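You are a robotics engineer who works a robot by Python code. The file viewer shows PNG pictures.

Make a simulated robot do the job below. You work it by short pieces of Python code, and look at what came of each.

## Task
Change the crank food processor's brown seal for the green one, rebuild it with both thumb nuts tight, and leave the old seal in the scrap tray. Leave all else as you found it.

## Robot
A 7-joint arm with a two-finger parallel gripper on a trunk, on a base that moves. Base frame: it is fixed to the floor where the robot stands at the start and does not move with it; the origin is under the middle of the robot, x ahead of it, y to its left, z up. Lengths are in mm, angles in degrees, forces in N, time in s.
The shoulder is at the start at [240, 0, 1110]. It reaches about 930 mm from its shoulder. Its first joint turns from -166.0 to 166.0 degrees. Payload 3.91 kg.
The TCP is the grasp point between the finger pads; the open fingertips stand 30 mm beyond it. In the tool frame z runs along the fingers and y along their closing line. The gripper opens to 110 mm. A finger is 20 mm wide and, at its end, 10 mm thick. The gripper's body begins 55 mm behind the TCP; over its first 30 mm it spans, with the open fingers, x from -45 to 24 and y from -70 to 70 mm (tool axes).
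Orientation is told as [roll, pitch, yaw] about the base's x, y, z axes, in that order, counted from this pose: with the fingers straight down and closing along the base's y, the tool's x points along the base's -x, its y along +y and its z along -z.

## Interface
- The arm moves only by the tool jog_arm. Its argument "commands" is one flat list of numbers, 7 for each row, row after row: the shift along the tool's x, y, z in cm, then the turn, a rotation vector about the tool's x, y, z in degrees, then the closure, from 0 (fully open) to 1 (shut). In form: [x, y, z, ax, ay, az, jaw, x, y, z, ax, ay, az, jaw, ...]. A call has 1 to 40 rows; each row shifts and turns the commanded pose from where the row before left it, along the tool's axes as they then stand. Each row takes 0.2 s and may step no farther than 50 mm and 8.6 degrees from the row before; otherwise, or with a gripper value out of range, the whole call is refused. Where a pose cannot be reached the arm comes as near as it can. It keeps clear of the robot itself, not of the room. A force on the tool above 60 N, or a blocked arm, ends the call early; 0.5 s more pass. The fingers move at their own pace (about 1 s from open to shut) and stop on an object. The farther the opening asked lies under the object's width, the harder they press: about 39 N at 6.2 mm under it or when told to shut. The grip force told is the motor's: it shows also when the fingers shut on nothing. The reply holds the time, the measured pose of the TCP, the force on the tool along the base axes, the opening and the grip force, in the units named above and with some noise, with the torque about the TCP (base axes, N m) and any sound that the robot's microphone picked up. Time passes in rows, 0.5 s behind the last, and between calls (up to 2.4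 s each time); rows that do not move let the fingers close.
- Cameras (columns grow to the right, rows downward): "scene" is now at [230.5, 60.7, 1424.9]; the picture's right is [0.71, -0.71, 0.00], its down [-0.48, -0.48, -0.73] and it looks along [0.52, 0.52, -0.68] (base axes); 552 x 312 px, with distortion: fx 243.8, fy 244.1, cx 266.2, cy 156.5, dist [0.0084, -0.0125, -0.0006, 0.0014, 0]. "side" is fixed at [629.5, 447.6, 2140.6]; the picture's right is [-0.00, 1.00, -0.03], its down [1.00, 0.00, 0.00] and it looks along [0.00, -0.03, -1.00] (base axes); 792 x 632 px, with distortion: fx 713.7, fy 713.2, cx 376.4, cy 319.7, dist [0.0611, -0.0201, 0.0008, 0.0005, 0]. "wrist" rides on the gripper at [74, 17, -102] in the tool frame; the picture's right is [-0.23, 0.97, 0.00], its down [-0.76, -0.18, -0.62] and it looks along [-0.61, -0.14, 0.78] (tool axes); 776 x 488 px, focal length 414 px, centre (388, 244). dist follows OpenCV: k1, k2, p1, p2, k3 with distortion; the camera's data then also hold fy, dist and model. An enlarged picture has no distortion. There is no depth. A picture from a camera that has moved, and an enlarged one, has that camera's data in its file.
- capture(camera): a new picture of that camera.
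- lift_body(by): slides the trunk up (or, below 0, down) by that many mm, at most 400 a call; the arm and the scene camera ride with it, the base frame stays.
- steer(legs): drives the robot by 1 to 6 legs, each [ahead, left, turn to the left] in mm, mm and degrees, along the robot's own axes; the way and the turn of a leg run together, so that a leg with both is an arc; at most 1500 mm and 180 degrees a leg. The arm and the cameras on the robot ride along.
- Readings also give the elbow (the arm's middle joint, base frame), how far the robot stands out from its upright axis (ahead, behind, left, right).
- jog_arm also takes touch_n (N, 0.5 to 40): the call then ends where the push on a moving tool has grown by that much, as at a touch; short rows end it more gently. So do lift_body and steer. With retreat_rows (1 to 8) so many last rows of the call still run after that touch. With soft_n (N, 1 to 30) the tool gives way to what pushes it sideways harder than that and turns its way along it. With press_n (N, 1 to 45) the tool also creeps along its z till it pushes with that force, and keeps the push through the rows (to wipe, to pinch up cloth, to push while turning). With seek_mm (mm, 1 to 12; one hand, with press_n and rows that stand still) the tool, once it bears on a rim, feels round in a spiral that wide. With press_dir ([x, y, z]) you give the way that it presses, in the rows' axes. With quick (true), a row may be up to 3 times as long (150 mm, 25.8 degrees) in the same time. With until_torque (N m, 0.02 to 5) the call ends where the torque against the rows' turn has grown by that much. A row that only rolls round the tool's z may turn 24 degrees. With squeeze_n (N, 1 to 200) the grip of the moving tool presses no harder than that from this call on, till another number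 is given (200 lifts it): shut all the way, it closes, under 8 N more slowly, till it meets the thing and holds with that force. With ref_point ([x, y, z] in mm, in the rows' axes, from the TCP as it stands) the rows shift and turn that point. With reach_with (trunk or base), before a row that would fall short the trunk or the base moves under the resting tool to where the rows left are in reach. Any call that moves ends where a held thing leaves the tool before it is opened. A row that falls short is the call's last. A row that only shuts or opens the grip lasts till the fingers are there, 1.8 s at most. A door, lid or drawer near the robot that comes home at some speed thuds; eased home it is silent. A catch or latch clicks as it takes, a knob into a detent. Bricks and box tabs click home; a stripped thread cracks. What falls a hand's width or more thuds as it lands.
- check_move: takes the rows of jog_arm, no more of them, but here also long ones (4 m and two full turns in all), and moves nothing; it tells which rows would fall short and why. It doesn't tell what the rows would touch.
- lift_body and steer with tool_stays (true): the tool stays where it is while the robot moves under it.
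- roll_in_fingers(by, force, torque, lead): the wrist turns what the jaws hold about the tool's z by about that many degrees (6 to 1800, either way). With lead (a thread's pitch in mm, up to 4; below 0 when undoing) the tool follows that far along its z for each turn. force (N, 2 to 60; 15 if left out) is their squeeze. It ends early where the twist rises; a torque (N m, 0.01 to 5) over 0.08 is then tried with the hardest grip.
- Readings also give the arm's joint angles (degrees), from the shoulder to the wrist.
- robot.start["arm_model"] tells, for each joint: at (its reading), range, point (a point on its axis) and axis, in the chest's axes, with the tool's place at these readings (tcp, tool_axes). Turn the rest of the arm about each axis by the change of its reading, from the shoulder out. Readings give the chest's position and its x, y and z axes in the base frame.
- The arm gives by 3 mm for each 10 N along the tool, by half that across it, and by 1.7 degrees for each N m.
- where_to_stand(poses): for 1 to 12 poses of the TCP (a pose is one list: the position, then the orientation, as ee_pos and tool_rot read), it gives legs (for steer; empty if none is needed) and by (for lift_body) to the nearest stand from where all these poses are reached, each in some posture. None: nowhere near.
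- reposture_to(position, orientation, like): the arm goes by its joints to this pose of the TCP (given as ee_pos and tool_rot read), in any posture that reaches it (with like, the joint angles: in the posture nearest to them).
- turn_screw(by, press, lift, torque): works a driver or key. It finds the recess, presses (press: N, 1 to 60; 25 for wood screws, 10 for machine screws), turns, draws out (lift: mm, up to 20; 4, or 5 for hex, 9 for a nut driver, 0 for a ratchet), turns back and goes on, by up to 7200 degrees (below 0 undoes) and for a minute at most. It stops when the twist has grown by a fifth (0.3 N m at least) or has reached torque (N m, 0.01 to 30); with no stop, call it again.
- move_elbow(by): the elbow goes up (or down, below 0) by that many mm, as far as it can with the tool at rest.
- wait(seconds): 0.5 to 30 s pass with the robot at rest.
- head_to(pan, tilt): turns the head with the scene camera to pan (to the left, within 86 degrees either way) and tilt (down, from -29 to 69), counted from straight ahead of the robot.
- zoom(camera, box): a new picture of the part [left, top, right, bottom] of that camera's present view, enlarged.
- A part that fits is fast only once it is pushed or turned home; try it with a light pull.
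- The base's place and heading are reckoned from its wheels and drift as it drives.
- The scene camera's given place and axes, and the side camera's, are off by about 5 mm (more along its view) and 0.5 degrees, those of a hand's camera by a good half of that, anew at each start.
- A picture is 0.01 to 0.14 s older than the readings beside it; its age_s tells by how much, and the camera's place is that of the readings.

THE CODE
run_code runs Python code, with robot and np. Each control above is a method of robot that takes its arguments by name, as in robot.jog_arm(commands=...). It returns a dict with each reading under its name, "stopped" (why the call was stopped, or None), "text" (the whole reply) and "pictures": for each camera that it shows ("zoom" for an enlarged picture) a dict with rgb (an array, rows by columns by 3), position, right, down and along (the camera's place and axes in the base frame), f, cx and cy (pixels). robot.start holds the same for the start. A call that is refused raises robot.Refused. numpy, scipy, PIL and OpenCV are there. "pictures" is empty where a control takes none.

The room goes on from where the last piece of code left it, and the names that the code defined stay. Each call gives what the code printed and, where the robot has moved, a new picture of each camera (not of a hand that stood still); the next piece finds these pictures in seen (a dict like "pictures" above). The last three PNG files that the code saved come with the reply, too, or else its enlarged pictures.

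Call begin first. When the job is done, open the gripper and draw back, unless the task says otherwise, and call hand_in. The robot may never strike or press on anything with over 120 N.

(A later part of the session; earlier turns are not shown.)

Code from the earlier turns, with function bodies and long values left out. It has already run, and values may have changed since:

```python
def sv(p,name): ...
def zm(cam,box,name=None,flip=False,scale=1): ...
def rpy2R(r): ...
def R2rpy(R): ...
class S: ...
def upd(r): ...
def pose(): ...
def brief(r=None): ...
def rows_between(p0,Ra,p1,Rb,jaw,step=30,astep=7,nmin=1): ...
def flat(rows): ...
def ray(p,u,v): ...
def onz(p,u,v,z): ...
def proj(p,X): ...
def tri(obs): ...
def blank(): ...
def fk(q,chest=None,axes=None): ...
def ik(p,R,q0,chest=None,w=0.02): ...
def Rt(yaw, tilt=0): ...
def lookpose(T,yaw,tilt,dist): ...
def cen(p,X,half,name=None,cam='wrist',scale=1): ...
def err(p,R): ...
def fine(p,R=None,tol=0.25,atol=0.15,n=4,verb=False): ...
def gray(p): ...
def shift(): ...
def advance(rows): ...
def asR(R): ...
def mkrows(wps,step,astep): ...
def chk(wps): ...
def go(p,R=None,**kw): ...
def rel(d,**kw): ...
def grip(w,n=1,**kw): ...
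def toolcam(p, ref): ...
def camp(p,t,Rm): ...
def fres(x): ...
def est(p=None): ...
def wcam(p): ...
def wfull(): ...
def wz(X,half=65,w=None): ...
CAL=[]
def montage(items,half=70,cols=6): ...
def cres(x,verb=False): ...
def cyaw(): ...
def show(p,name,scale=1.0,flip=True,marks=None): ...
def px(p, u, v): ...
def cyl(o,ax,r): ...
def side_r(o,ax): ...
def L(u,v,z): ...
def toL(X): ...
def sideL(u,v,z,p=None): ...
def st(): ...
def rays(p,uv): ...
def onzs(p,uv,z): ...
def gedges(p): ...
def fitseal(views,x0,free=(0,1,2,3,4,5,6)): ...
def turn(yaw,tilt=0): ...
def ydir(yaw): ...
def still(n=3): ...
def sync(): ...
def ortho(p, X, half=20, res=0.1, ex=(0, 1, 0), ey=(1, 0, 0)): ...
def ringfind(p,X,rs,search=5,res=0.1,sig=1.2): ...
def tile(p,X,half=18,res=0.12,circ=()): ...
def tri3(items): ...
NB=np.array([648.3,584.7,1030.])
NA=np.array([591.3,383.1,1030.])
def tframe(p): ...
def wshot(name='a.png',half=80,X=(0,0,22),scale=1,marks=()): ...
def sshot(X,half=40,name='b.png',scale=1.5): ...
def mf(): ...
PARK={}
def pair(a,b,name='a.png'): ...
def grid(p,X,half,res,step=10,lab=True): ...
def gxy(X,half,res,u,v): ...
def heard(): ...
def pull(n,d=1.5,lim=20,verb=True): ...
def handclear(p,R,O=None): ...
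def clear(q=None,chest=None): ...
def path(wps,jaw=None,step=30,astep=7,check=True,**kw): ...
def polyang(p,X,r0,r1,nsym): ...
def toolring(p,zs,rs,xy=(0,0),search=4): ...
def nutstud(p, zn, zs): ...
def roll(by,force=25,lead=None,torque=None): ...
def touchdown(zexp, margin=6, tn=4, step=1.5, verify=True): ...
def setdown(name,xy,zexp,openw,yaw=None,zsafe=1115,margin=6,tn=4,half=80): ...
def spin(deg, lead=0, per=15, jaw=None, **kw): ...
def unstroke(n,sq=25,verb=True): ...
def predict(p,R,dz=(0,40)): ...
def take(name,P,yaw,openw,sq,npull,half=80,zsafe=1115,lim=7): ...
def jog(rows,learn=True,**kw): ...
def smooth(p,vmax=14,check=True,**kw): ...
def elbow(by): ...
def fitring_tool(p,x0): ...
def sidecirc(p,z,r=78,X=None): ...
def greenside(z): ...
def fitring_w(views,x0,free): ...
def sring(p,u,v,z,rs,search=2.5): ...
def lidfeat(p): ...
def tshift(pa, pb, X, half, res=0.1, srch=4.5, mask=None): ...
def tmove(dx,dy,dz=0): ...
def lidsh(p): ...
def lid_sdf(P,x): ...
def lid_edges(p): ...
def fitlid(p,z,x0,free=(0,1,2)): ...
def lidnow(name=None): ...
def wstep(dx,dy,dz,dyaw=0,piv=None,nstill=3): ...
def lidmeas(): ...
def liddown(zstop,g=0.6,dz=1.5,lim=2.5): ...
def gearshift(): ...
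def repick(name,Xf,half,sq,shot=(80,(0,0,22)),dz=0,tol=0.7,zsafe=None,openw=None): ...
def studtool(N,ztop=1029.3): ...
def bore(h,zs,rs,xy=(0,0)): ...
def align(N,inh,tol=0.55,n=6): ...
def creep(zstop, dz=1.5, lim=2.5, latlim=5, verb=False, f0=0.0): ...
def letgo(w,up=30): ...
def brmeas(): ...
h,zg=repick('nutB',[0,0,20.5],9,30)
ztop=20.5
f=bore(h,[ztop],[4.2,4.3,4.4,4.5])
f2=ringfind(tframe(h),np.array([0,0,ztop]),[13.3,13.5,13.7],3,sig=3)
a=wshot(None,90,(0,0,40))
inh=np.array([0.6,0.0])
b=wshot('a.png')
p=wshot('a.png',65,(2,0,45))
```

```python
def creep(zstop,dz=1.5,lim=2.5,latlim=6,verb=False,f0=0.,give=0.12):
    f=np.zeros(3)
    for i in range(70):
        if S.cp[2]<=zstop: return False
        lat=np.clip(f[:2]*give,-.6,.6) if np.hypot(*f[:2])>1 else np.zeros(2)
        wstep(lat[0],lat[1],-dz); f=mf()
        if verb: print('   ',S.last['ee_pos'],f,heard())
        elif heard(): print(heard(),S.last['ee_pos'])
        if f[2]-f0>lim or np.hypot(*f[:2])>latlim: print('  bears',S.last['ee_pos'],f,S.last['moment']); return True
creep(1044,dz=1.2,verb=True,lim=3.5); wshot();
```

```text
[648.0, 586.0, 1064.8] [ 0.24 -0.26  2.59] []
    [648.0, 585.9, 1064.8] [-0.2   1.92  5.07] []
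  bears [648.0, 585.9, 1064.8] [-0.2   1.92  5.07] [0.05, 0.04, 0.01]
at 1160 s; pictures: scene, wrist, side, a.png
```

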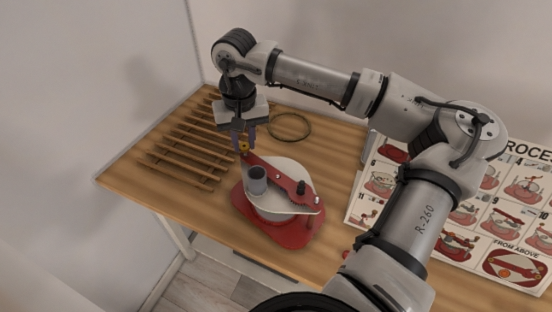

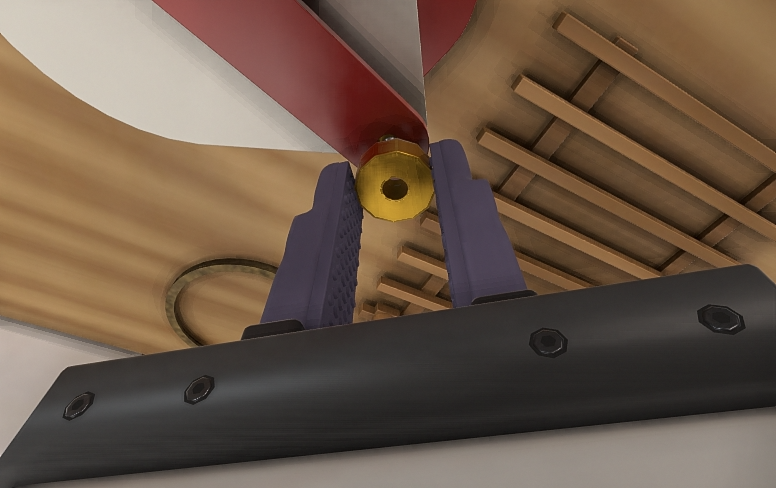

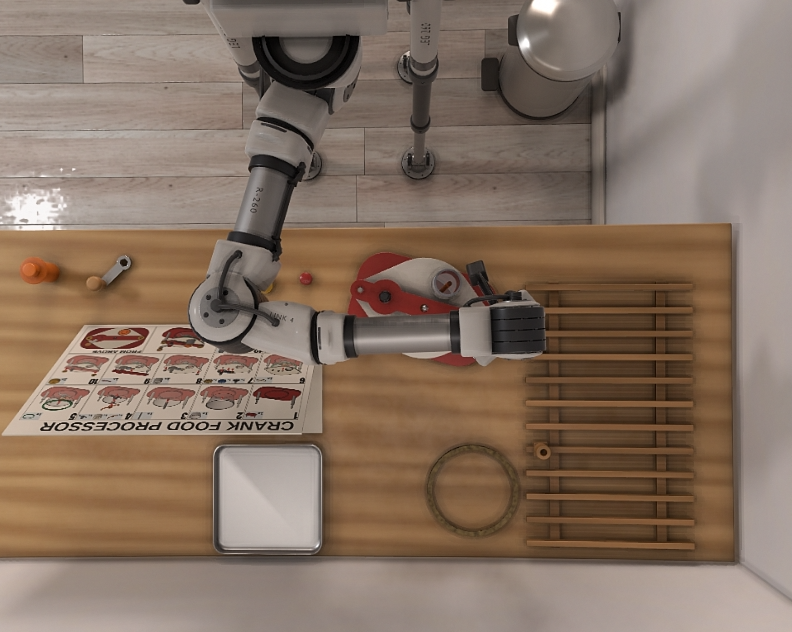

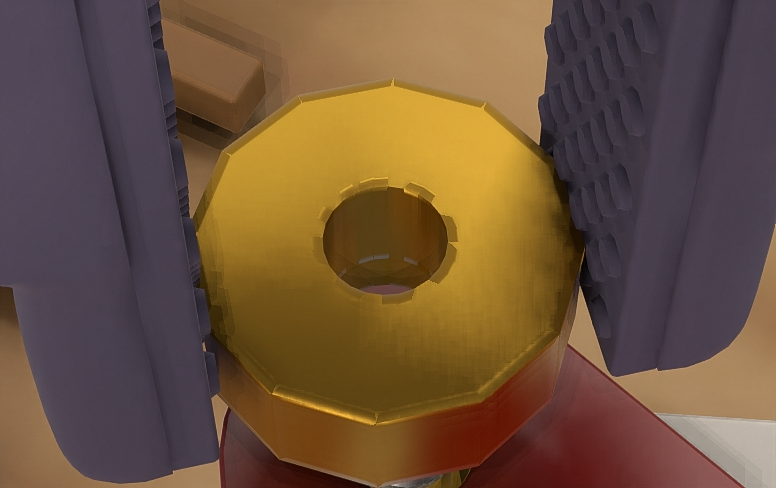

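```python
q=dict(tframe(p),_f=True)
for nm,uv,z in (('stud foot near edge',(407,333),55.),('hole near edge',(412,347),53.6)):
    o,d=ray(*px(q,*uv)); print(nm,o+d*(z-o[2])/d[2])
jog([[0,0,-.15,0,0,0,1]],learn=False)
r=jog([[0,0,0,0,0,0,1]]*5,press_n=5,seek_mm=2.5); brief(); wshot();
```

```text
stud foot near edge [ 3.75 -0.92 55.  ]
hole near edge [ 5.36 -0.88 53.6 ]
STOPPED: stopped in row 5: it sank and bears again, or is held from t 
t 1164.1 pos [648.0, 584.0, 1052.4] rot [-0.3, 0.3, 40.2] F [-0.1, -0.1, -0.4] M [0.02, -0.03, 0.02] w 26.3 ff 26.2 stop stopped in row 5: it sank and bears again, or is held from two sides; the commanded pose is now the measured one
   >> mean force: [-0.18, 0.05, 2.07]
   >> joints allow a turn about the tool's z of: [300.0, -40.0]
   >> the tool went since the first touch: [-0.6, -1.2, -11.3]
   >> stopped in row 5: it sank and bears again, or is held from two sides; the commanded pose is now the measured one
at 1164 s; pictures: scene, wrist, side, a.png
```

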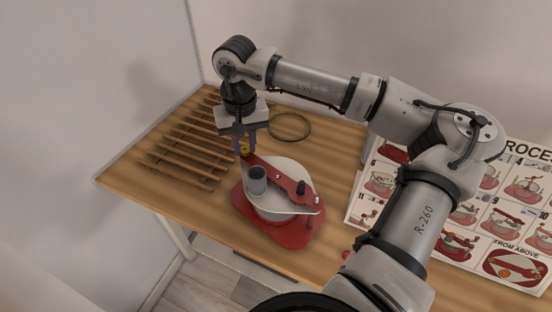

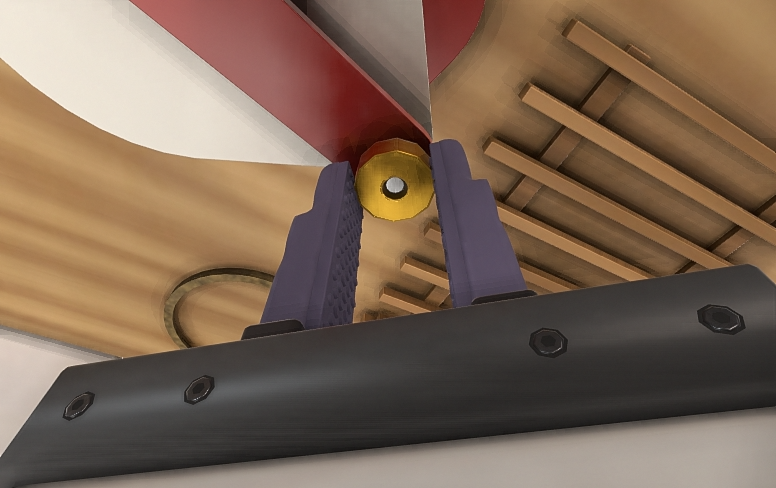

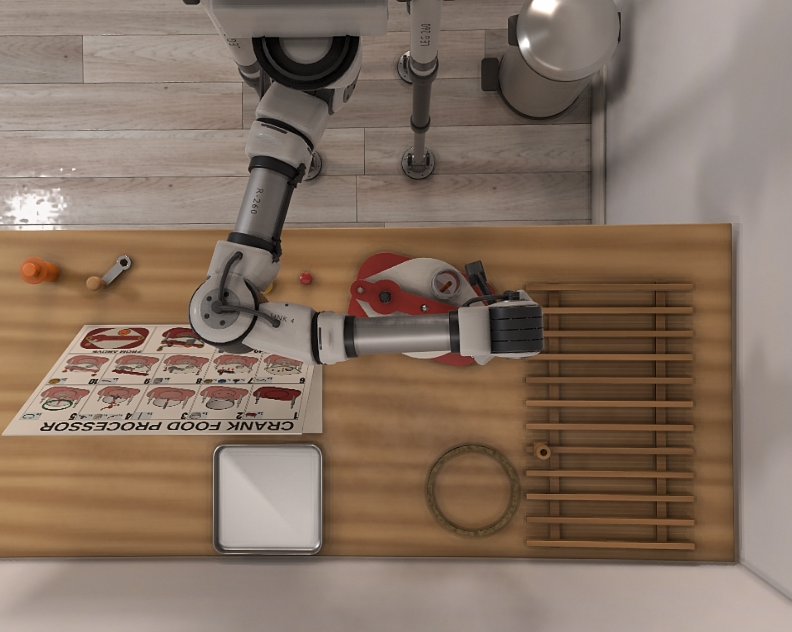

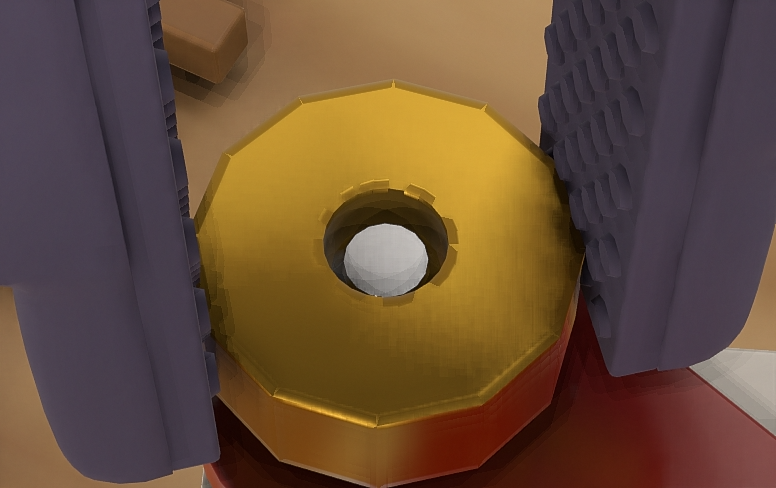

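```python
for k in range(4):
    r=spin(60,0,per=10,press_n=3); print(r['ee_pos'],r['tool_rot'],r['ft_force'],r['moment'],heard())
    if not S.ok or abs(r['moment'][2])>.15: break
still(); f0=mf(); print(f0); a=wshot(None)
for i in range(3):
    jog([[0,0,-.1,0,0,0,1]]+[[0,0,0,0,0,0,1]]*3,learn=False); print(S.last['ee_pos'],mf(),heard())
    if mf()[2]<-3.5: break
b=wshot(None); jog([[0,0,.1*i,0,0,0,1]]+[[0,0,0,0,0,0,1]]*2,learn=False); brief(); pair(a,b)
```

```text
[648.0, 584.5, 1052.2] [-0.4, 0.2, -19.7] [0.1, 2.1, 2.9] [0.07, 0.06, -0.01] []
[649.3, 585.9, 1052.9] [-0.1, -0.2, -80.0] [2.3, 3.9, 4.2] [0.14, 0.06, 0.04] []
[648.8, 584.5, 1052.4] [0.0, -0.1, -140.1] [1.6, 2.4, 2.8] [0.06, -0.14, -0.01] []
[648.7, 584.0, 1052.1] [0.2, 0.1, 160.0] [2.0, 1.0, 2.0] [0.03, -0.06, 0.03] []
[2.21 1.23 0.58]
[648.7, 584.0, 1052.1] [ 2.25  2.45 -1.93] []
[648.8, 584.0, 1052.1] [ 1.72  2.86 -3.79] []
t 1173.6 pos [648.7, 584.0, 1052.1] rot [0.2, 0.1, 160.0] F [1.0, 3.0, -0.8] M [0.05, -0.03, -0.01] w 26.3 ff 26.2 stop None
   >> mean force: [2.62, 2.12, -1.9]
   >> joints allow a turn about the tool's z of: [60.0, -280.0]
at 1174 s; pictures: scene, wrist, side, a.png
```

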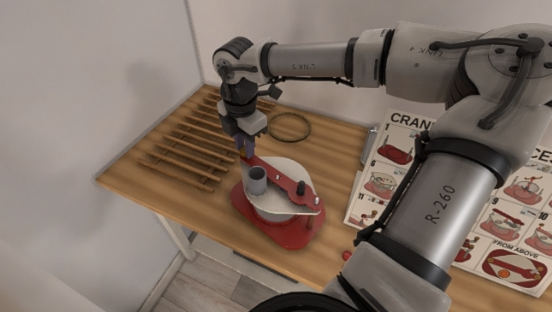

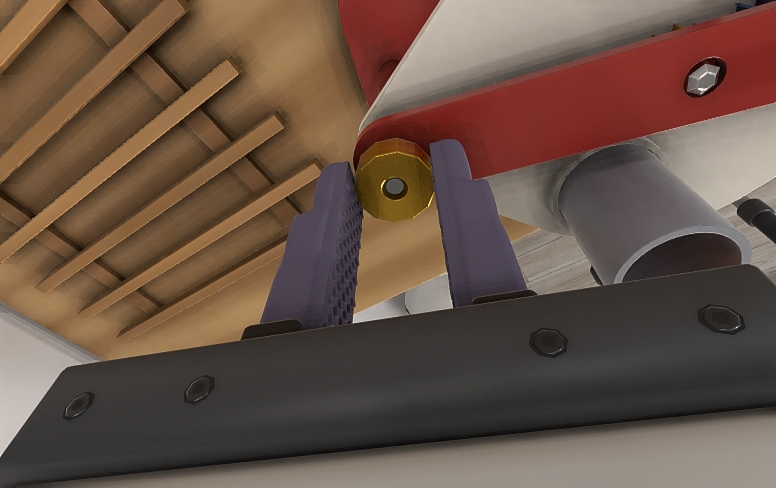

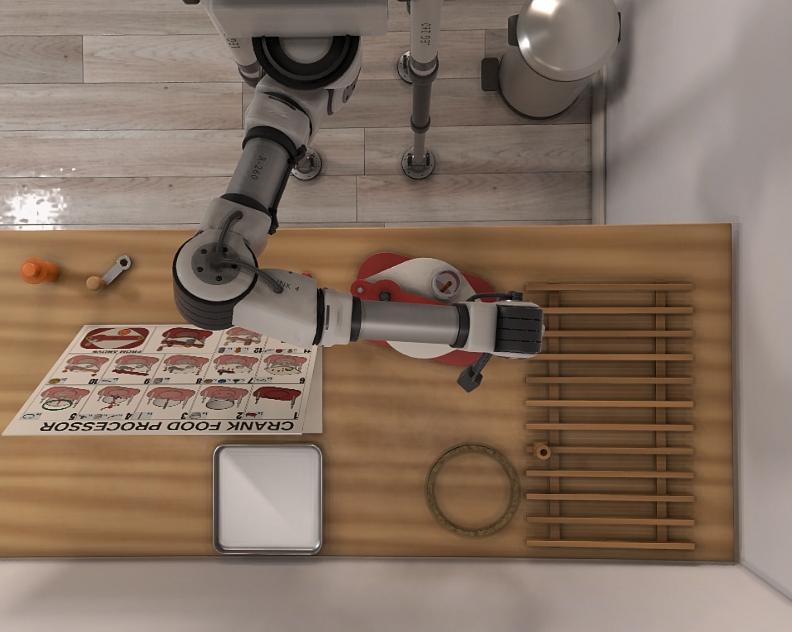

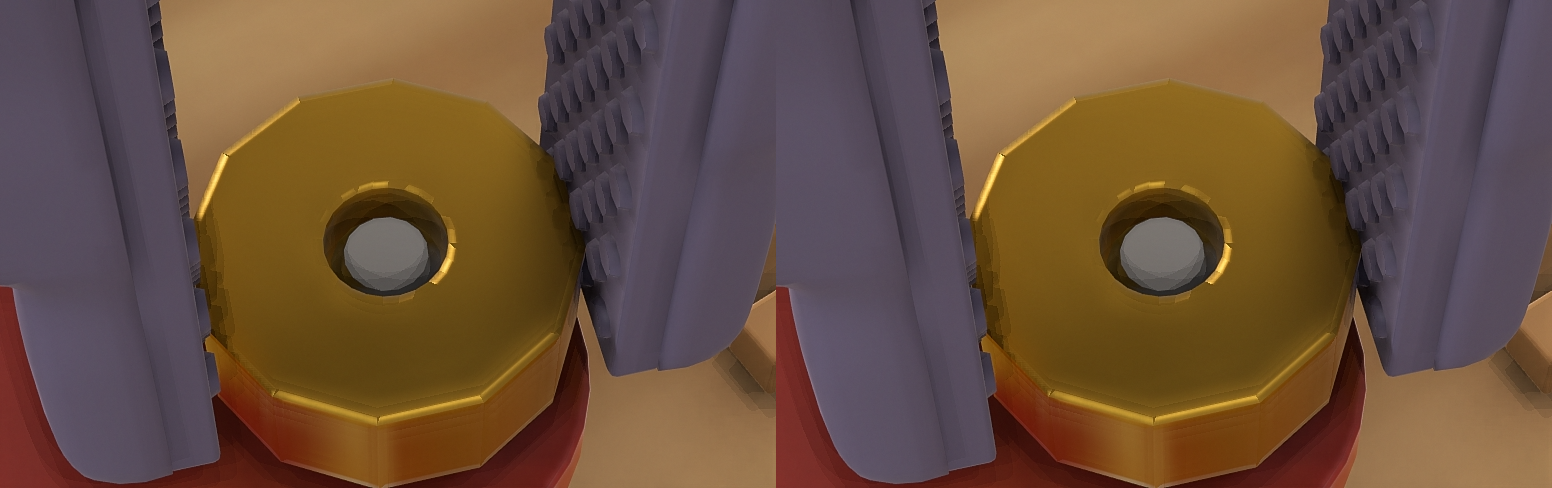

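```python
def protr(p):
    # how far the stud's top stands over the nut's top (mm), from their offset in the picture
    q=tframe(p); a=ringfind(q,np.array([0,0,20.5]),[4.3,4.4],3.5); b=ringfind(q,np.array([0,0,20.5]),[2.8,2.9,3.0],4.5)
    return round(float((a[0][0]-b[0][0])*(117.5)/70.),2),a[0][:2],round(a[2],2),round(b[2],2)
def reset(N,z,yaw,w=35):
    grip(w); y0=cyaw(); spin(y0-yaw,0,per=22); sync(); go([N[0],N[1],z],Rt(yaw),check=False,learn=False); still(1)
zz=1051.3; NBg=np.array([648.8,584.8])
for k in range(4):
    reset(NBg,zz,40); pp=wshot(None); pr=protr(pp)
    grip(0,1,squeeze_n=20); r=spin(240,1.25,per=10,until_torque=0.12); zz-=0.83
    print(k,pr,r['grip_width'],r['ee_pos'],r['tool_rot'],r['ft_force'],r['moment'],heard())
    if not S.ok: break
pp=wshot(); print(protr(pp))
```

```text
0 (-1.51, array([0.2, 0.5]), 0.92, 0.98) 26.4 [649.1, 584.8, 1050.3] [-0.1, 0.1, 159.4] [-1.3, 1.5, 0.0] [-0.02, -0.01, 0.03] []
1 (-0.84, array([0.5, 0.8]), 0.92, 0.98) 26.8 [648.8, 586.2, 1049.9] [0.0, -0.2, 160.0] [-1.8, 0.4, -5.7] [0.03, -0.02, -0.06] []
2 (0.17, array([0.4, 2.6]), 0.95, 0.92) 26.5 [648.9, 584.1, 1050.0] [-0.4, 0.0, 159.7] [0.7, 5.8, -0.5] [-0.03, 0.04, 0.02] []
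3 (0.84, array([ 1.6, -0.4]), 0.95, 0.91) 26.6 [647.7, 585.3, 1048.0] [0.1, -0.2, 160.1] [-2.9, -0.9, 0.2] [-0.08, 0.1, 0.02] []
(1.51, array([1.5, 0.2]), 0.88, 0.89)
at 1218 s; pictures: scene, wrist, side, a.png
```

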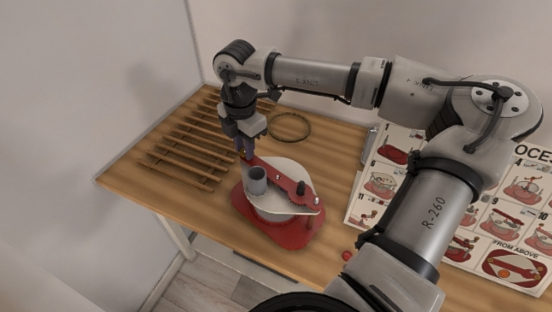

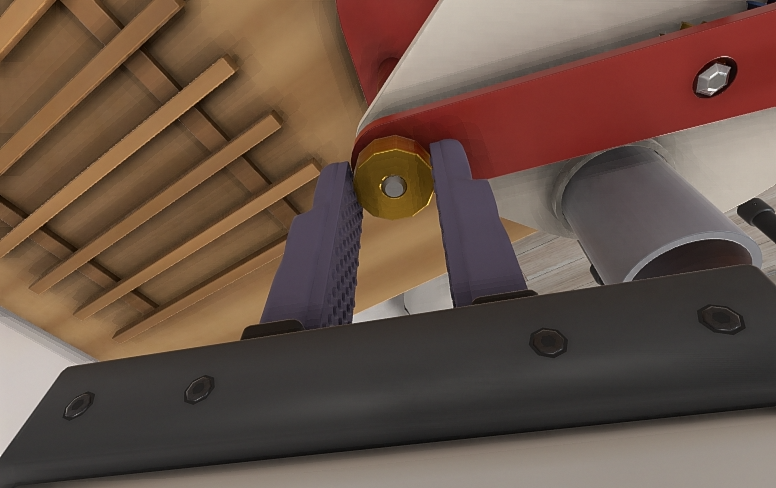

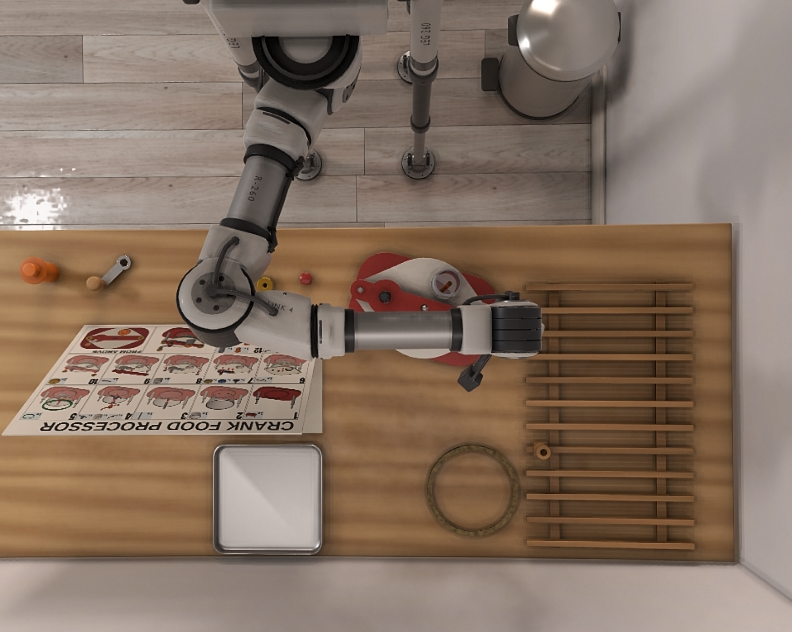

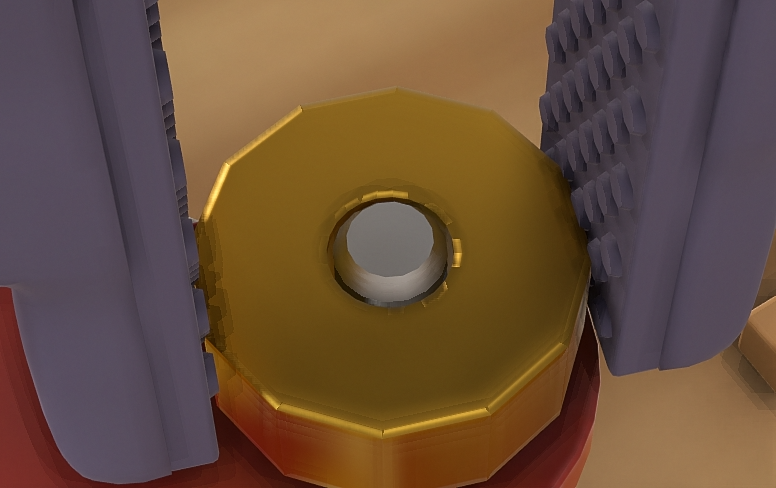

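```python
def tq(n=6):
    v=[]
    for i in range(n): v.append(jog([[0,0,0,0,0,0,S.jaw]],learn=False)['moment'][2])
    return round(float(np.mean(v)),3)
tot=0
for k in range(2):
    reset(NBg,zz,40); grip(0,1,squeeze_n=25); t0=tq(); y0=S.last['tool_rot'][2]; print('start',t0,S.last['grip_width'])
    r=spin(240,1.25,per=6,until_torque=0.1); hit=not S.ok; d=(y0-r['tool_rot'][2])%360; zz-=1.25*d/360; tot+=d
    print(k,d,r['ee_pos'],r['ft_force'],r['moment'],tq(),r['stopped'],heard())
    if hit: break
pp=wshot(); print(protr(pp),tot)
```

```text
start 0.008 26.3
STOPPED: stopped in row 40: the torque grew by the amount asked; the  
0 238.0 [648.6, 585.8, 1048.1] [-0.3, 1.2, -1.0] [0.02, 0.0, -0.06] -0.055 stopped in row 40: the torque grew by the amount asked; the commanded pose is now the measured one []
(2.35, array([0.4, 0.2]), 0.76, 0.88) 238.0
at 1236 s; pictures: scene, wrist, side, a.png
```

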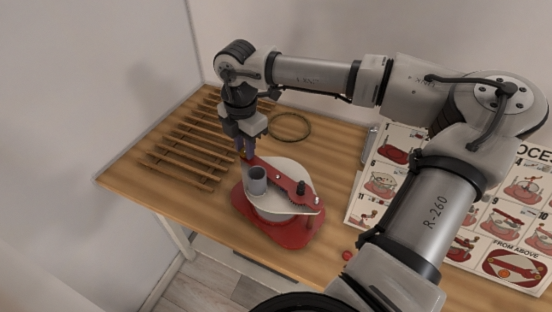

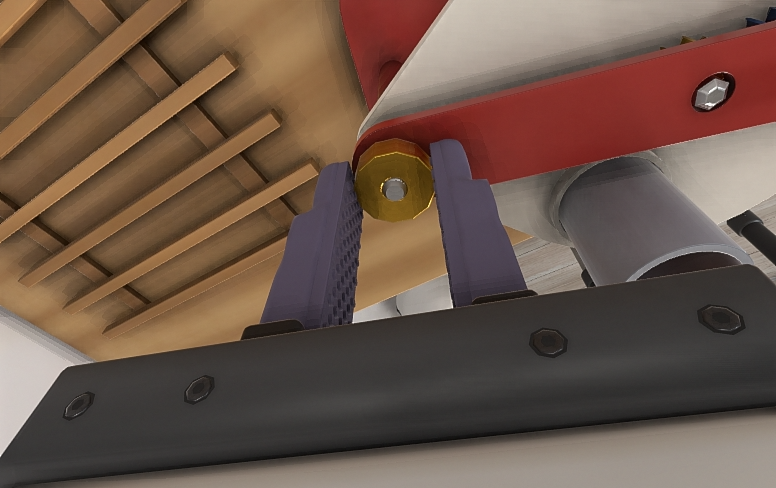

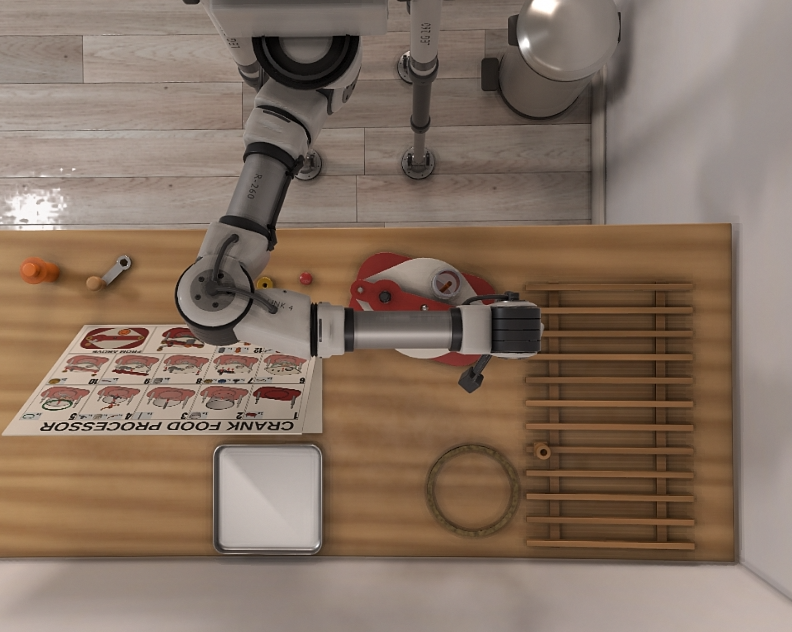

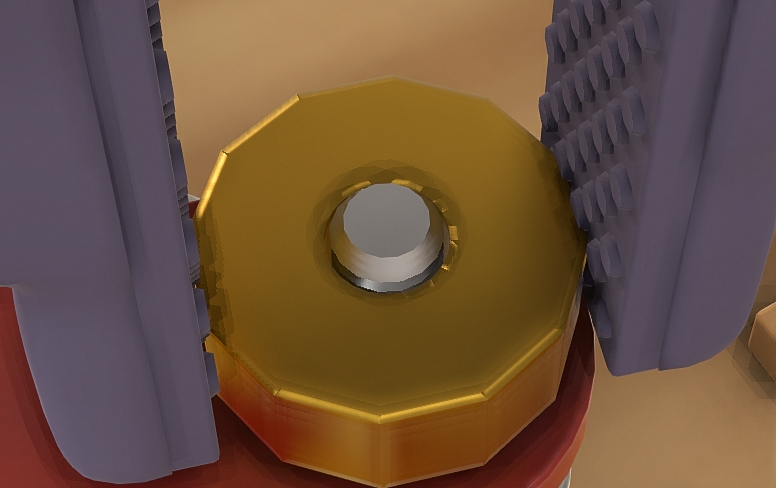

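```python
def snug(lim=0.25,n=20,d=2):
    for i in range(n):
        r=spin(d,0,per=d); h=heard(); t=tq(4); print(i,r['tool_rot'][2],r['moment'][2],t,S.last['ft_force'],S.last['grip_width'],h)
        if t>lim or h or not S.ok: break
    return t
snug(0.22); pp=wshot(); print(protr(pp),polyang(pp,NB-[0,0,3.5],12.5,14.5,12))
```

```text
0 160.2 0.08 0.073 [0.5, 0.0, 0.6] 26.3 []
1 158.2 0.09 0.058 [-0.2, -0.3, 0.9] 26.3 []
2 156.3 0.12 0.073 [0.5, 0.2, -0.3] 26.3 []
3 154.2 0.11 0.08 [-0.3, 0.1, -0.3] 26.3 []
4 152.2 0.1 0.062 [1.5, -0.8, 0.7] 26.3 []
5 150.3 0.14 0.083 [-0.2, -0.2, 0.1] 26.3 []
6 148.2 0.13 0.092 [0.6, -0.5, -1.0] 26.3 []
7 146.3 0.09 0.083 [0.3, -0.5, -0.1] 26.3 []
8 144.4 0.13 0.068 [-0.3, -0.3, -0.1] 26.3 []
9 142.2 0.15 0.092 [0.2, 0.0, -1.2] 26.3 []
10 140.2 0.13 0.075 [-0.6, -0.4, 0.5] 26.3 []
11 138.2 0.09 0.077 [-0.3, 0.7, -0.3] 26.3 []
12 136.4 0.14 0.11 [0.2, -0.2, -0.9] 26.3 []
13 134.3 0.16 0.072 [0.0, 0.1, 0.8] 26.3 []
14 132.4 0.15 0.108 [0.1, -0.7, -0.1] 26.3 []
15 130.3 0.17 0.095 [-0.6, -0.4, 0.3] 26.3 []
16 128.5 0.16 0.11 [-0.1, -1.0, 0.1] 26.3 []
17 126.3 0.16 0.1 [-0.7, -0.3, 0.4] 26.3 []
18 124.5 0.16 0.113 [-1.1, 0.1, 0.4] 26.3 []
19 122.5 0.18 0.108 [-2.4, 1.8, -0.3] 26.3 []
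(2.35, array([0.4, 0.2]), 0.77, 0.9) (np.float32(3.133549), np.float32(0.50624526))
at 1269 s; pictures: scene, wrist, side, a.png
```

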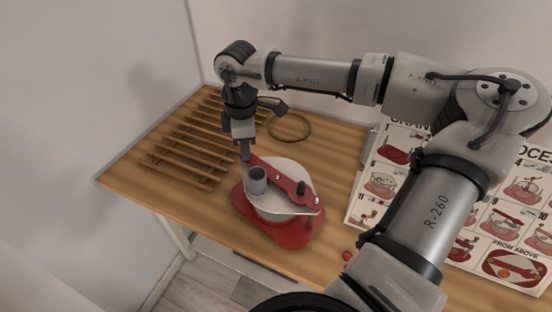

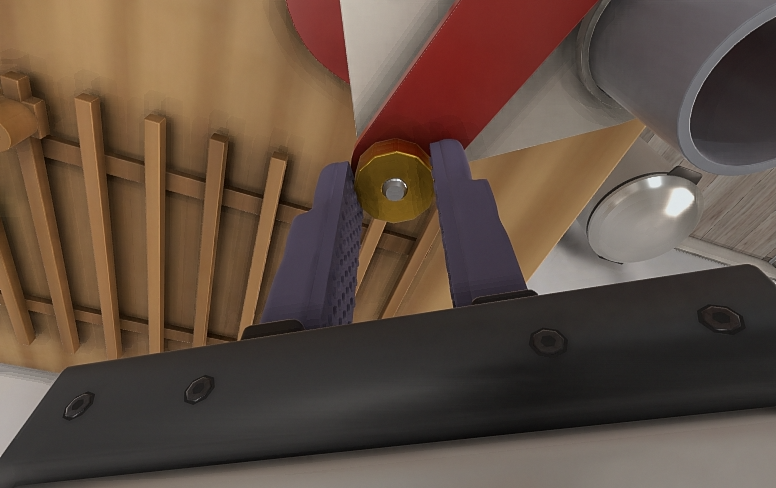

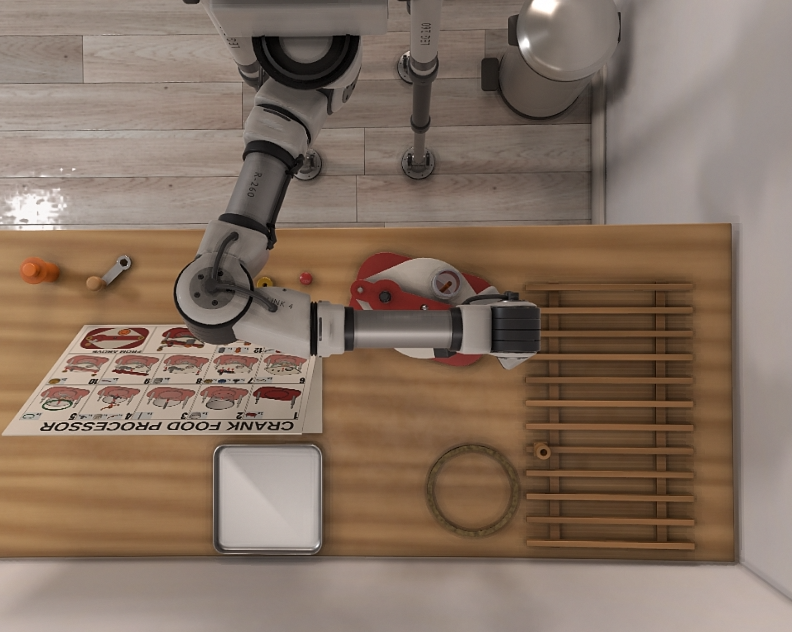

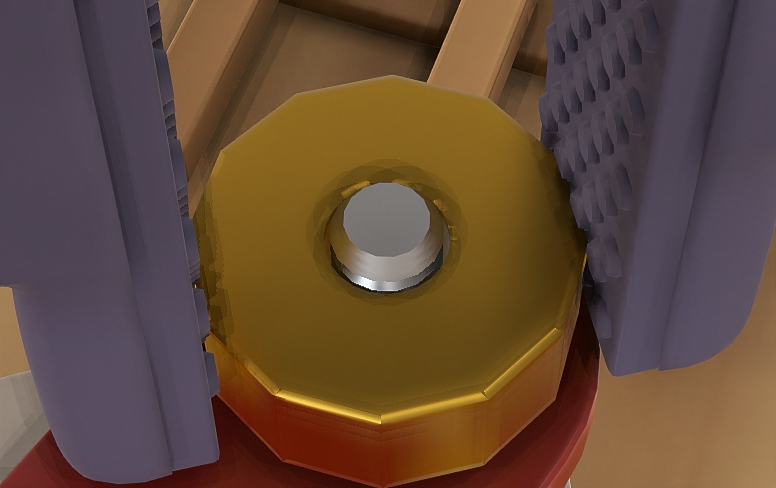

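```python
grip(35); sync(); rel([0,0,25],step=5); TT=[]
for k,yaw in ((2,-45),(0,0),(1,40)):
    go([NB[0],NB[1],1115]); turn(yaw); c=CAL[k][0]; go(c['cp'],Rt(yaw)); still(2); n_=wz(NB); row=[]
    for pic in (c,n_):
        f=ringfind(pic,[NB[0],NB[1],1026.5],[4.3,4.4],5); g=ringfind(pic,f[0],[2.8,2.9,3.0],2); d=(g[0]-f[0])[:2]; cam=np.array(pic['position'])-f[0]
        print(yaw,round(float(np.linalg.norm(d)*cam[2]/np.linalg.norm(cam[:2])),2),polyang(pic,f[0],12.5,14.5,12)); row.append(ortho(pic,f[0],8,.05))
    TT.append(np.vstack(row))
sv(np.hstack(TT),'a.png')
```

```text
-45 2.59 (np.float32(-0.9939919), np.float32(0.7611072))
-45 2.61 (np.float32(2.770153), np.float32(0.731665))
0 2.56 (np.float32(-0.8855497), np.float32(0.7841455))
0 2.59 (np.float32(2.803135), np.float32(0.7885744))
40 2.61 (np.float32(-0.9961223), np.float32(0.7637151))
40 2.75 (np.float32(2.7358353), np.float32(0.765935))
at 1288 s; pictures: scene, wrist, side, a.png
```

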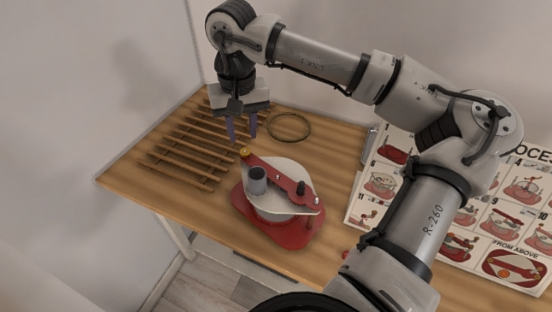

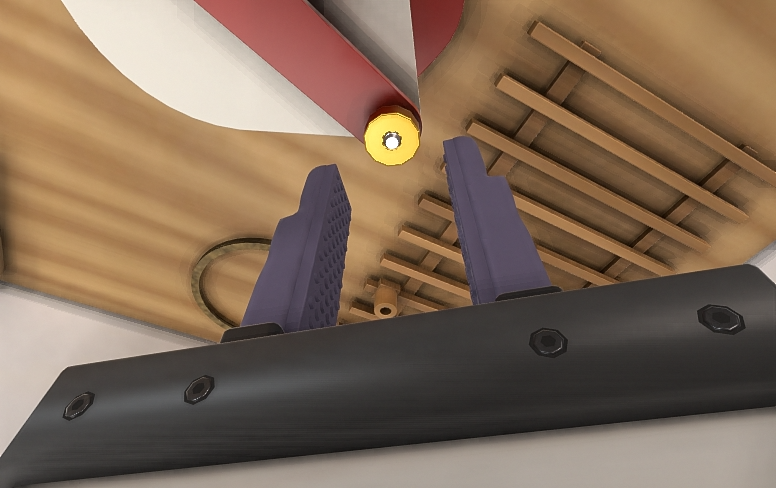

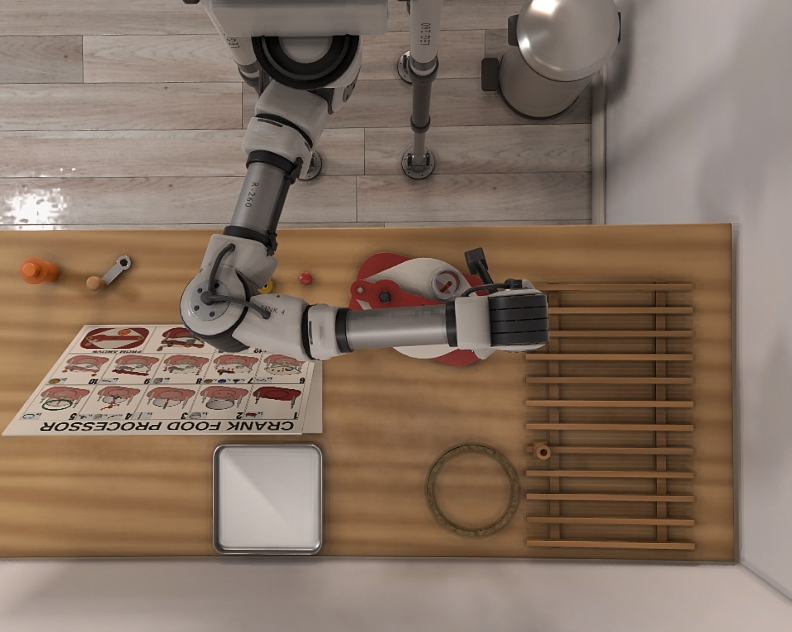

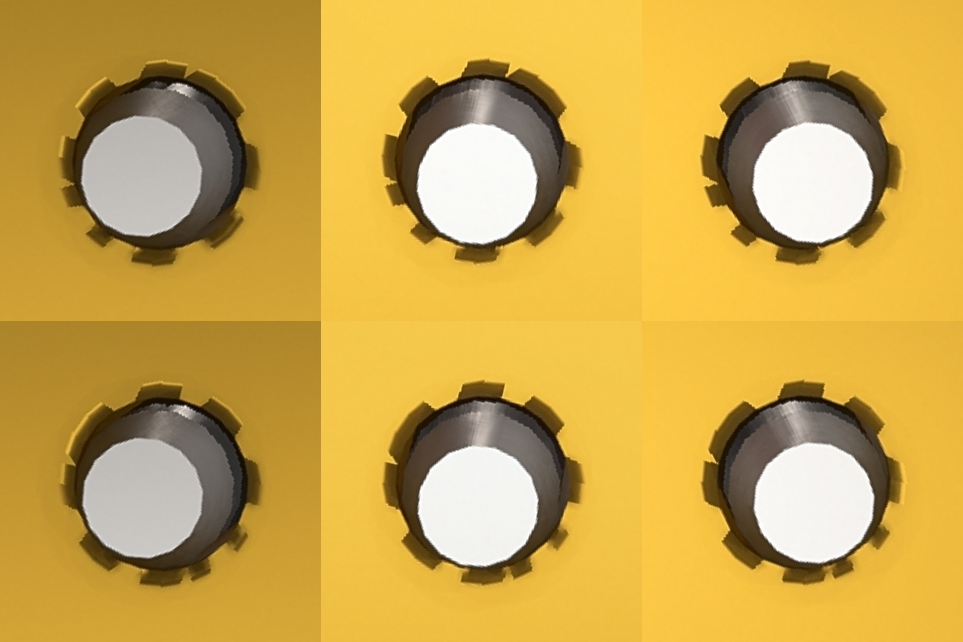

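```python
blank()
PARK['nutA2']=dict(PARK['nutA']); PARK['nutA2']['p']=np.array([578.3,209.3,914.6]); PARK['nutA2']['after']=PARK['nutB']['after']
turn(-90); go([585,330,1110])
h,zg=repick('nutA2',[0,0,20.5],12,30); ztop=zg-880-14.6
f=bore(h,[ztop],[4.2,4.3,4.4,4.5]); print(zg,f); inh=f[1][:2]
go([S.cp[0],S.cp[1],1110]); go([NA[0],NA[1],1110]); turn(-61); go([NA[0],NA[1],1104],step=3); go([NA[0],NA[1],1100],step=3); still(2)
if align(NA,inh,tol=.45):
    go([S.cp[0],S.cp[1],1070],step=4,learn=False,check=False); creep(1044,dz=1.2,verb=True,lim=2)
    if S.last['ee_pos'][2]>1056:
        r=jog([[0,0,0,0,0,0,1]]*5,press_n=5,seek_mm=2.5); brief()
b=wshot('a.png'); print(protr(b))
```

```text
pick offset (array([-0.2,  0.2]), 0.86) [577.9, 209.2, 915.8]
grip 26.5 [577.9, 209.2, 915.7] [ 0.09 -0.22  0.08]
915.7 (21.100000000000044, array([-0.2,  0.1, 21.1]), 4.3, 0.8422428197649645)
  align [-1.01 -1.28] 0.71 [592.5, 384.7, 1100.9]
  align [-0.07 -0.21] 0.72 [590.5, 383.0, 1100.0]
    [591.3, 382.2, 1069.5] [-0.08  0.14 -0.61] []
    [590.9, 381.3, 1066.0] [ 0.16  0.16 -0.7 ] []
    [591.2, 382.3, 1066.0] [-0.25 -0.04 -0.07] []
    [591.5, 381.9, 1065.8] [ 0.29  0.05 -0.31] []
    [591.9, 383.0, 1063.9] [ 0.17 -0.3  -0.36] []
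    [591.9, 383.3, 1063.4] [0.15 1.09 1.18] []
    [591.6, 383.6, 1062.3] [-0.51  2.8   0.21] []
    [589.7, 382.9, 1061.1] [ 0.14  0.42 -0.26] []
    [591.2, 383.2, 1058.9] [ 0.12  0.49 -0.66] []
    [591.2, 384.5, 1058.4] [ 0.04 -0.01 -0.54] []
    [589.8, 382.9, 1056.6] [ 0.06  0.3  -0.75] []
    [590.4, 382.9, 1055.6] [ 0.07  0.25 -0.46] []
    [590.5, 383.7, 1054.3] [-0.35  0.51 -0.52] []
    [591.4, 383.3, 1053.4] [-0.38  1.23 -1.15] []
    [591.4, 383.3, 1053.4] [-0.11  0.4   2.78] []
  bears [591.4, 383.3, 1053.4] [-0.11  0.4   2.78] [0.02, 0.04, 0.0]
(-2.35, array([0.4, 0.1]), 0.87, 0.98)
at 1328 s; pictures: scene, wrist, side, z.png, a.png
```

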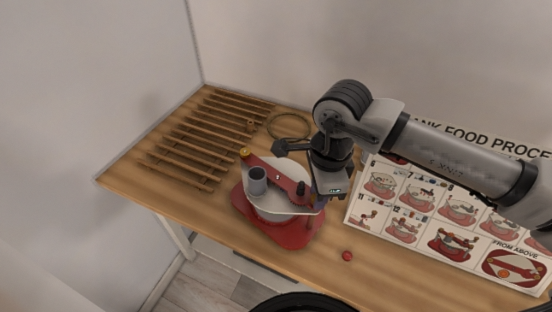

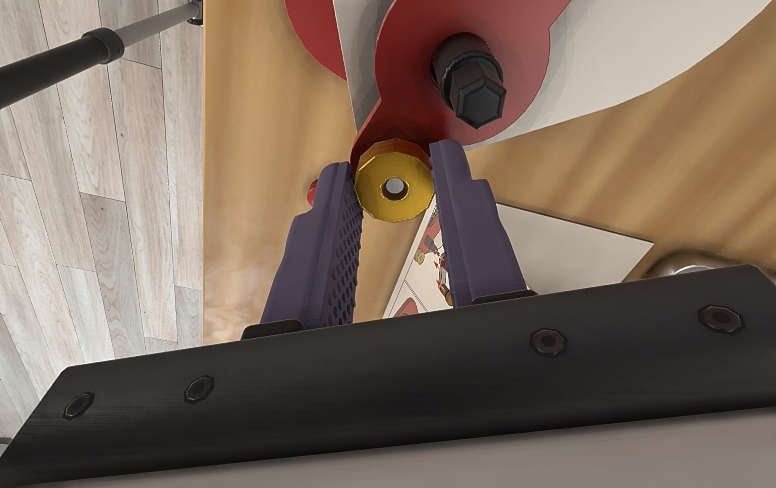

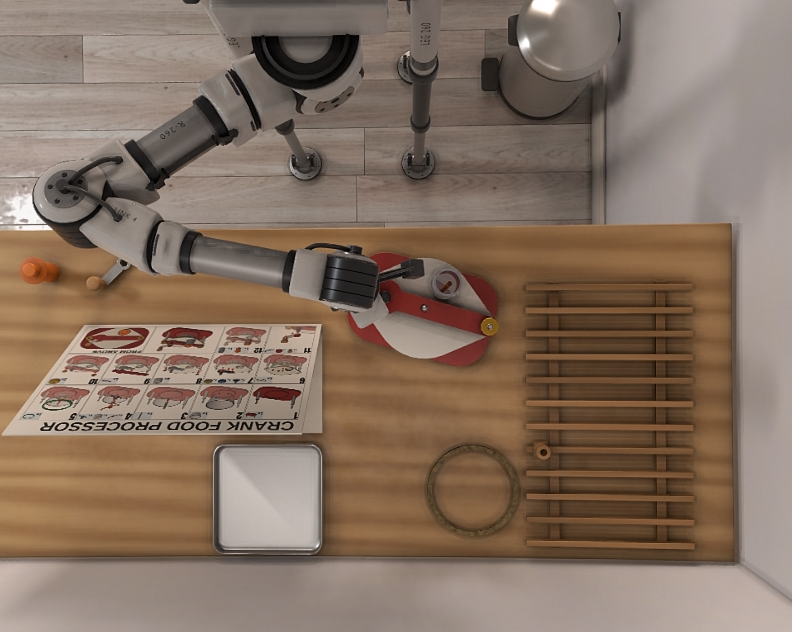

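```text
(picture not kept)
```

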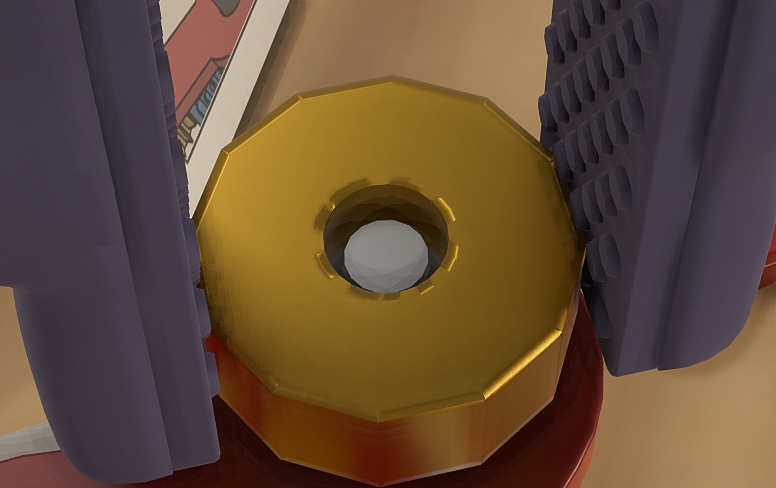

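```python
blank(); NAg=np.array([591.3,383.0]); zz=1052.0
r=spin(90,0,per=10,press_n=3); print(r['ee_pos'],r['ft_force'],r['moment'],heard(),protr(wshot(None)))
for k in range(14):
    zz-=0.31; reset(NAg,zz,-61); pr=protr(wshot(None))
    if pr[0]>1.9: break
    grip(0,1,squeeze_n=20)
    r=spin(90,0,per=10,press_n=3) if k<1 else spin(90,1.25,per=10,until_torque=0.14)
    print(k,pr[:2],r['grip_width'],r['ee_pos'],r['ft_force'],r['moment'][2],heard())
    if not S.ok or (k==3 and pr[0]<-2): break
pp=wshot(); print(protr(pp))
```

```text
[591.9, 383.1, 1053.0] [1.7, 1.5, 2.4] [-0.03, 0.01, 0.05] [] (-2.18, array([0.4, 0.2]), 0.87, 0.83)
0 (-2.18, array([-2.2,  0.2])) 26.3 [592.7, 384.0, 1050.1] [5.6, -0.6, 2.0] 0.02 []
1 (-1.85, array([0.3, 0. ])) 26.5 [590.6, 381.8, 1049.6] [-2.1, 3.0, 1.1] 0.03 []
2 (-1.51, array([0. , 0.5])) 26.5 [591.3, 383.4, 1050.9] [3.4, 1.3, 0.2] 0.05 []
3 (-1.18, array([0.4, 0.1])) 26.3 [591.6, 382.3, 1049.5] [-3.9, 2.2, -0.2] 0.04 []
4 (-0.84, array([0.2, 0.7])) 26.6 [591.4, 382.6, 1049.6] [-0.6, -0.9, -3.5] 0.03 []
5 (-0.67, array([ 0.8, -0.2])) 26.5 [590.3, 381.9, 1049.5] [-0.9, 3.5, -0.6] 0.03 []
6 (-0.34, array([-0.3,  0.9])) 26.8 [591.4, 383.0, 1047.6] [-0.6, 0.4, -3.9] -0.04 []
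7 (-0.17, array([ 2.3, -1.6])) 26.6 [588.8, 382.7, 1047.8] [-10.4, -1.6, 1.5] 0.05 []
8 (0.5, array([0.6, 0.2])) 26.3 [590.8, 382.4, 1049.1] [-2.2, -1.1, 0.5] 0.04 []
9 (0.67, array([-0.3, -1. ])) 26.6 [592.5, 383.8, 1048.7] [-1.2, -3.8, 0.3] -0.04 []
10 (1.01, array([-0.8, -0.1])) 26.6 [592.9, 384.6, 1047.6] [3.9, 2.4, -1.5] 0.02 []
11 (1.34, array([ 2.1, -0.4])) 26.5 [589.2, 382.0, 1049.1] [-6.2, 1.1, 0.0] 0.03 []
12 (1.51, array([-0.5,  1.7])) 26.3 [592.0, 382.9, 1048.2] [5.4, -0.8, 0.5] 0.03 []
(2.01, array([1.8, 1. ]), 0.83, 0.88)
at 1423 s; pictures: scene, wrist, side, z.png, a.png
```

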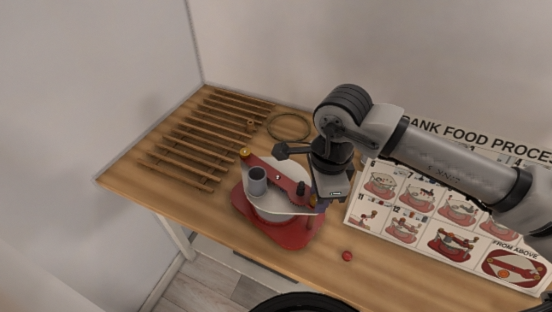

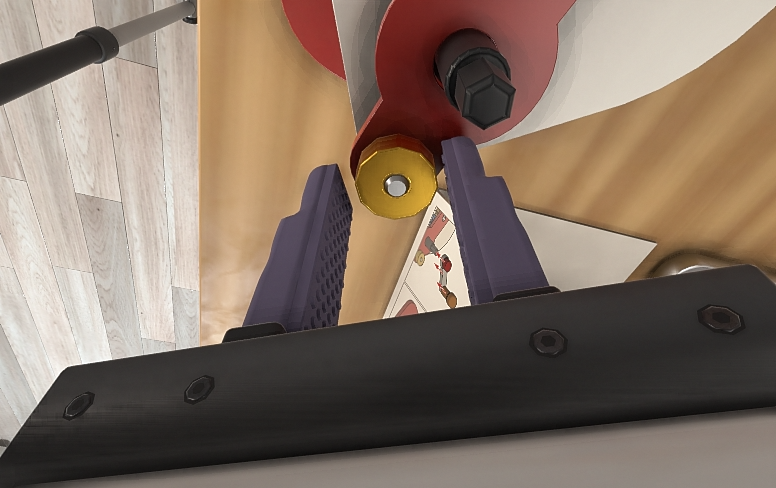

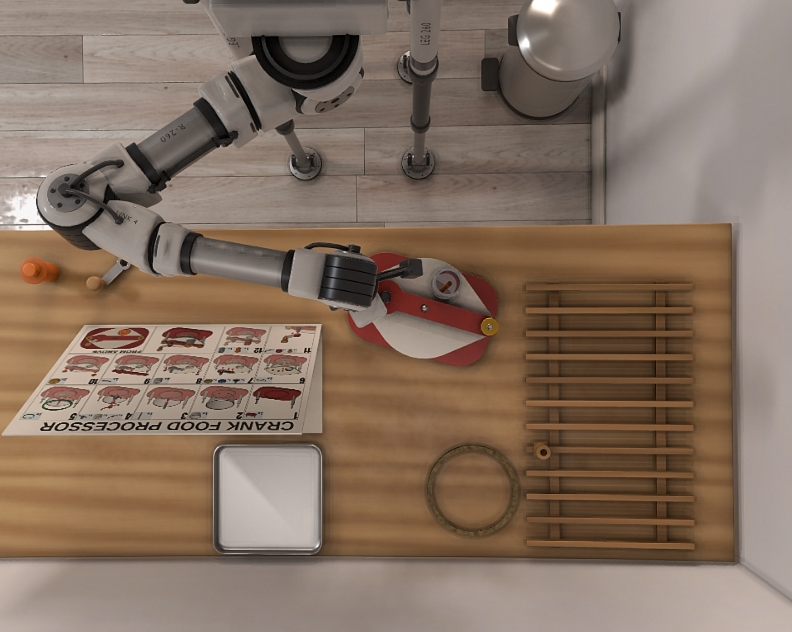

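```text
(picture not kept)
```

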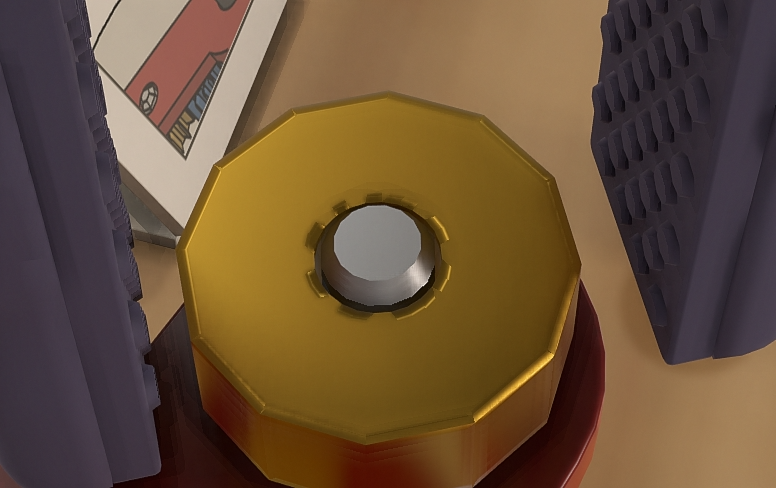

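```python
import inspect
blank()
print(S.cp, cyaw(), S.jaw)
```

```text
[ 591.3   383.   1047.66] -60.999999999999986 0.6818181818181819
at 1423 s; pictures: z.png
```

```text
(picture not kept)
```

```python
blank()
p=wshot('a.png',60); q=tframe(p); print(ringfind(q,np.array([0,0,20.5]),[4.3,4.4],3.5), protr(p), S.last['ee_pos'], S.last['tool_rot'])
```

```text
(array([ 1.8,  1. , 20.5]), 4.3, 0.8263312567966647) (2.01, array([1.8, 1. ]), 0.83, 0.88) [591.2, 381.3, 1047.5] [0.3, -0.3, -60.9]
at 1423 s; pictures: z.png, a.png
```

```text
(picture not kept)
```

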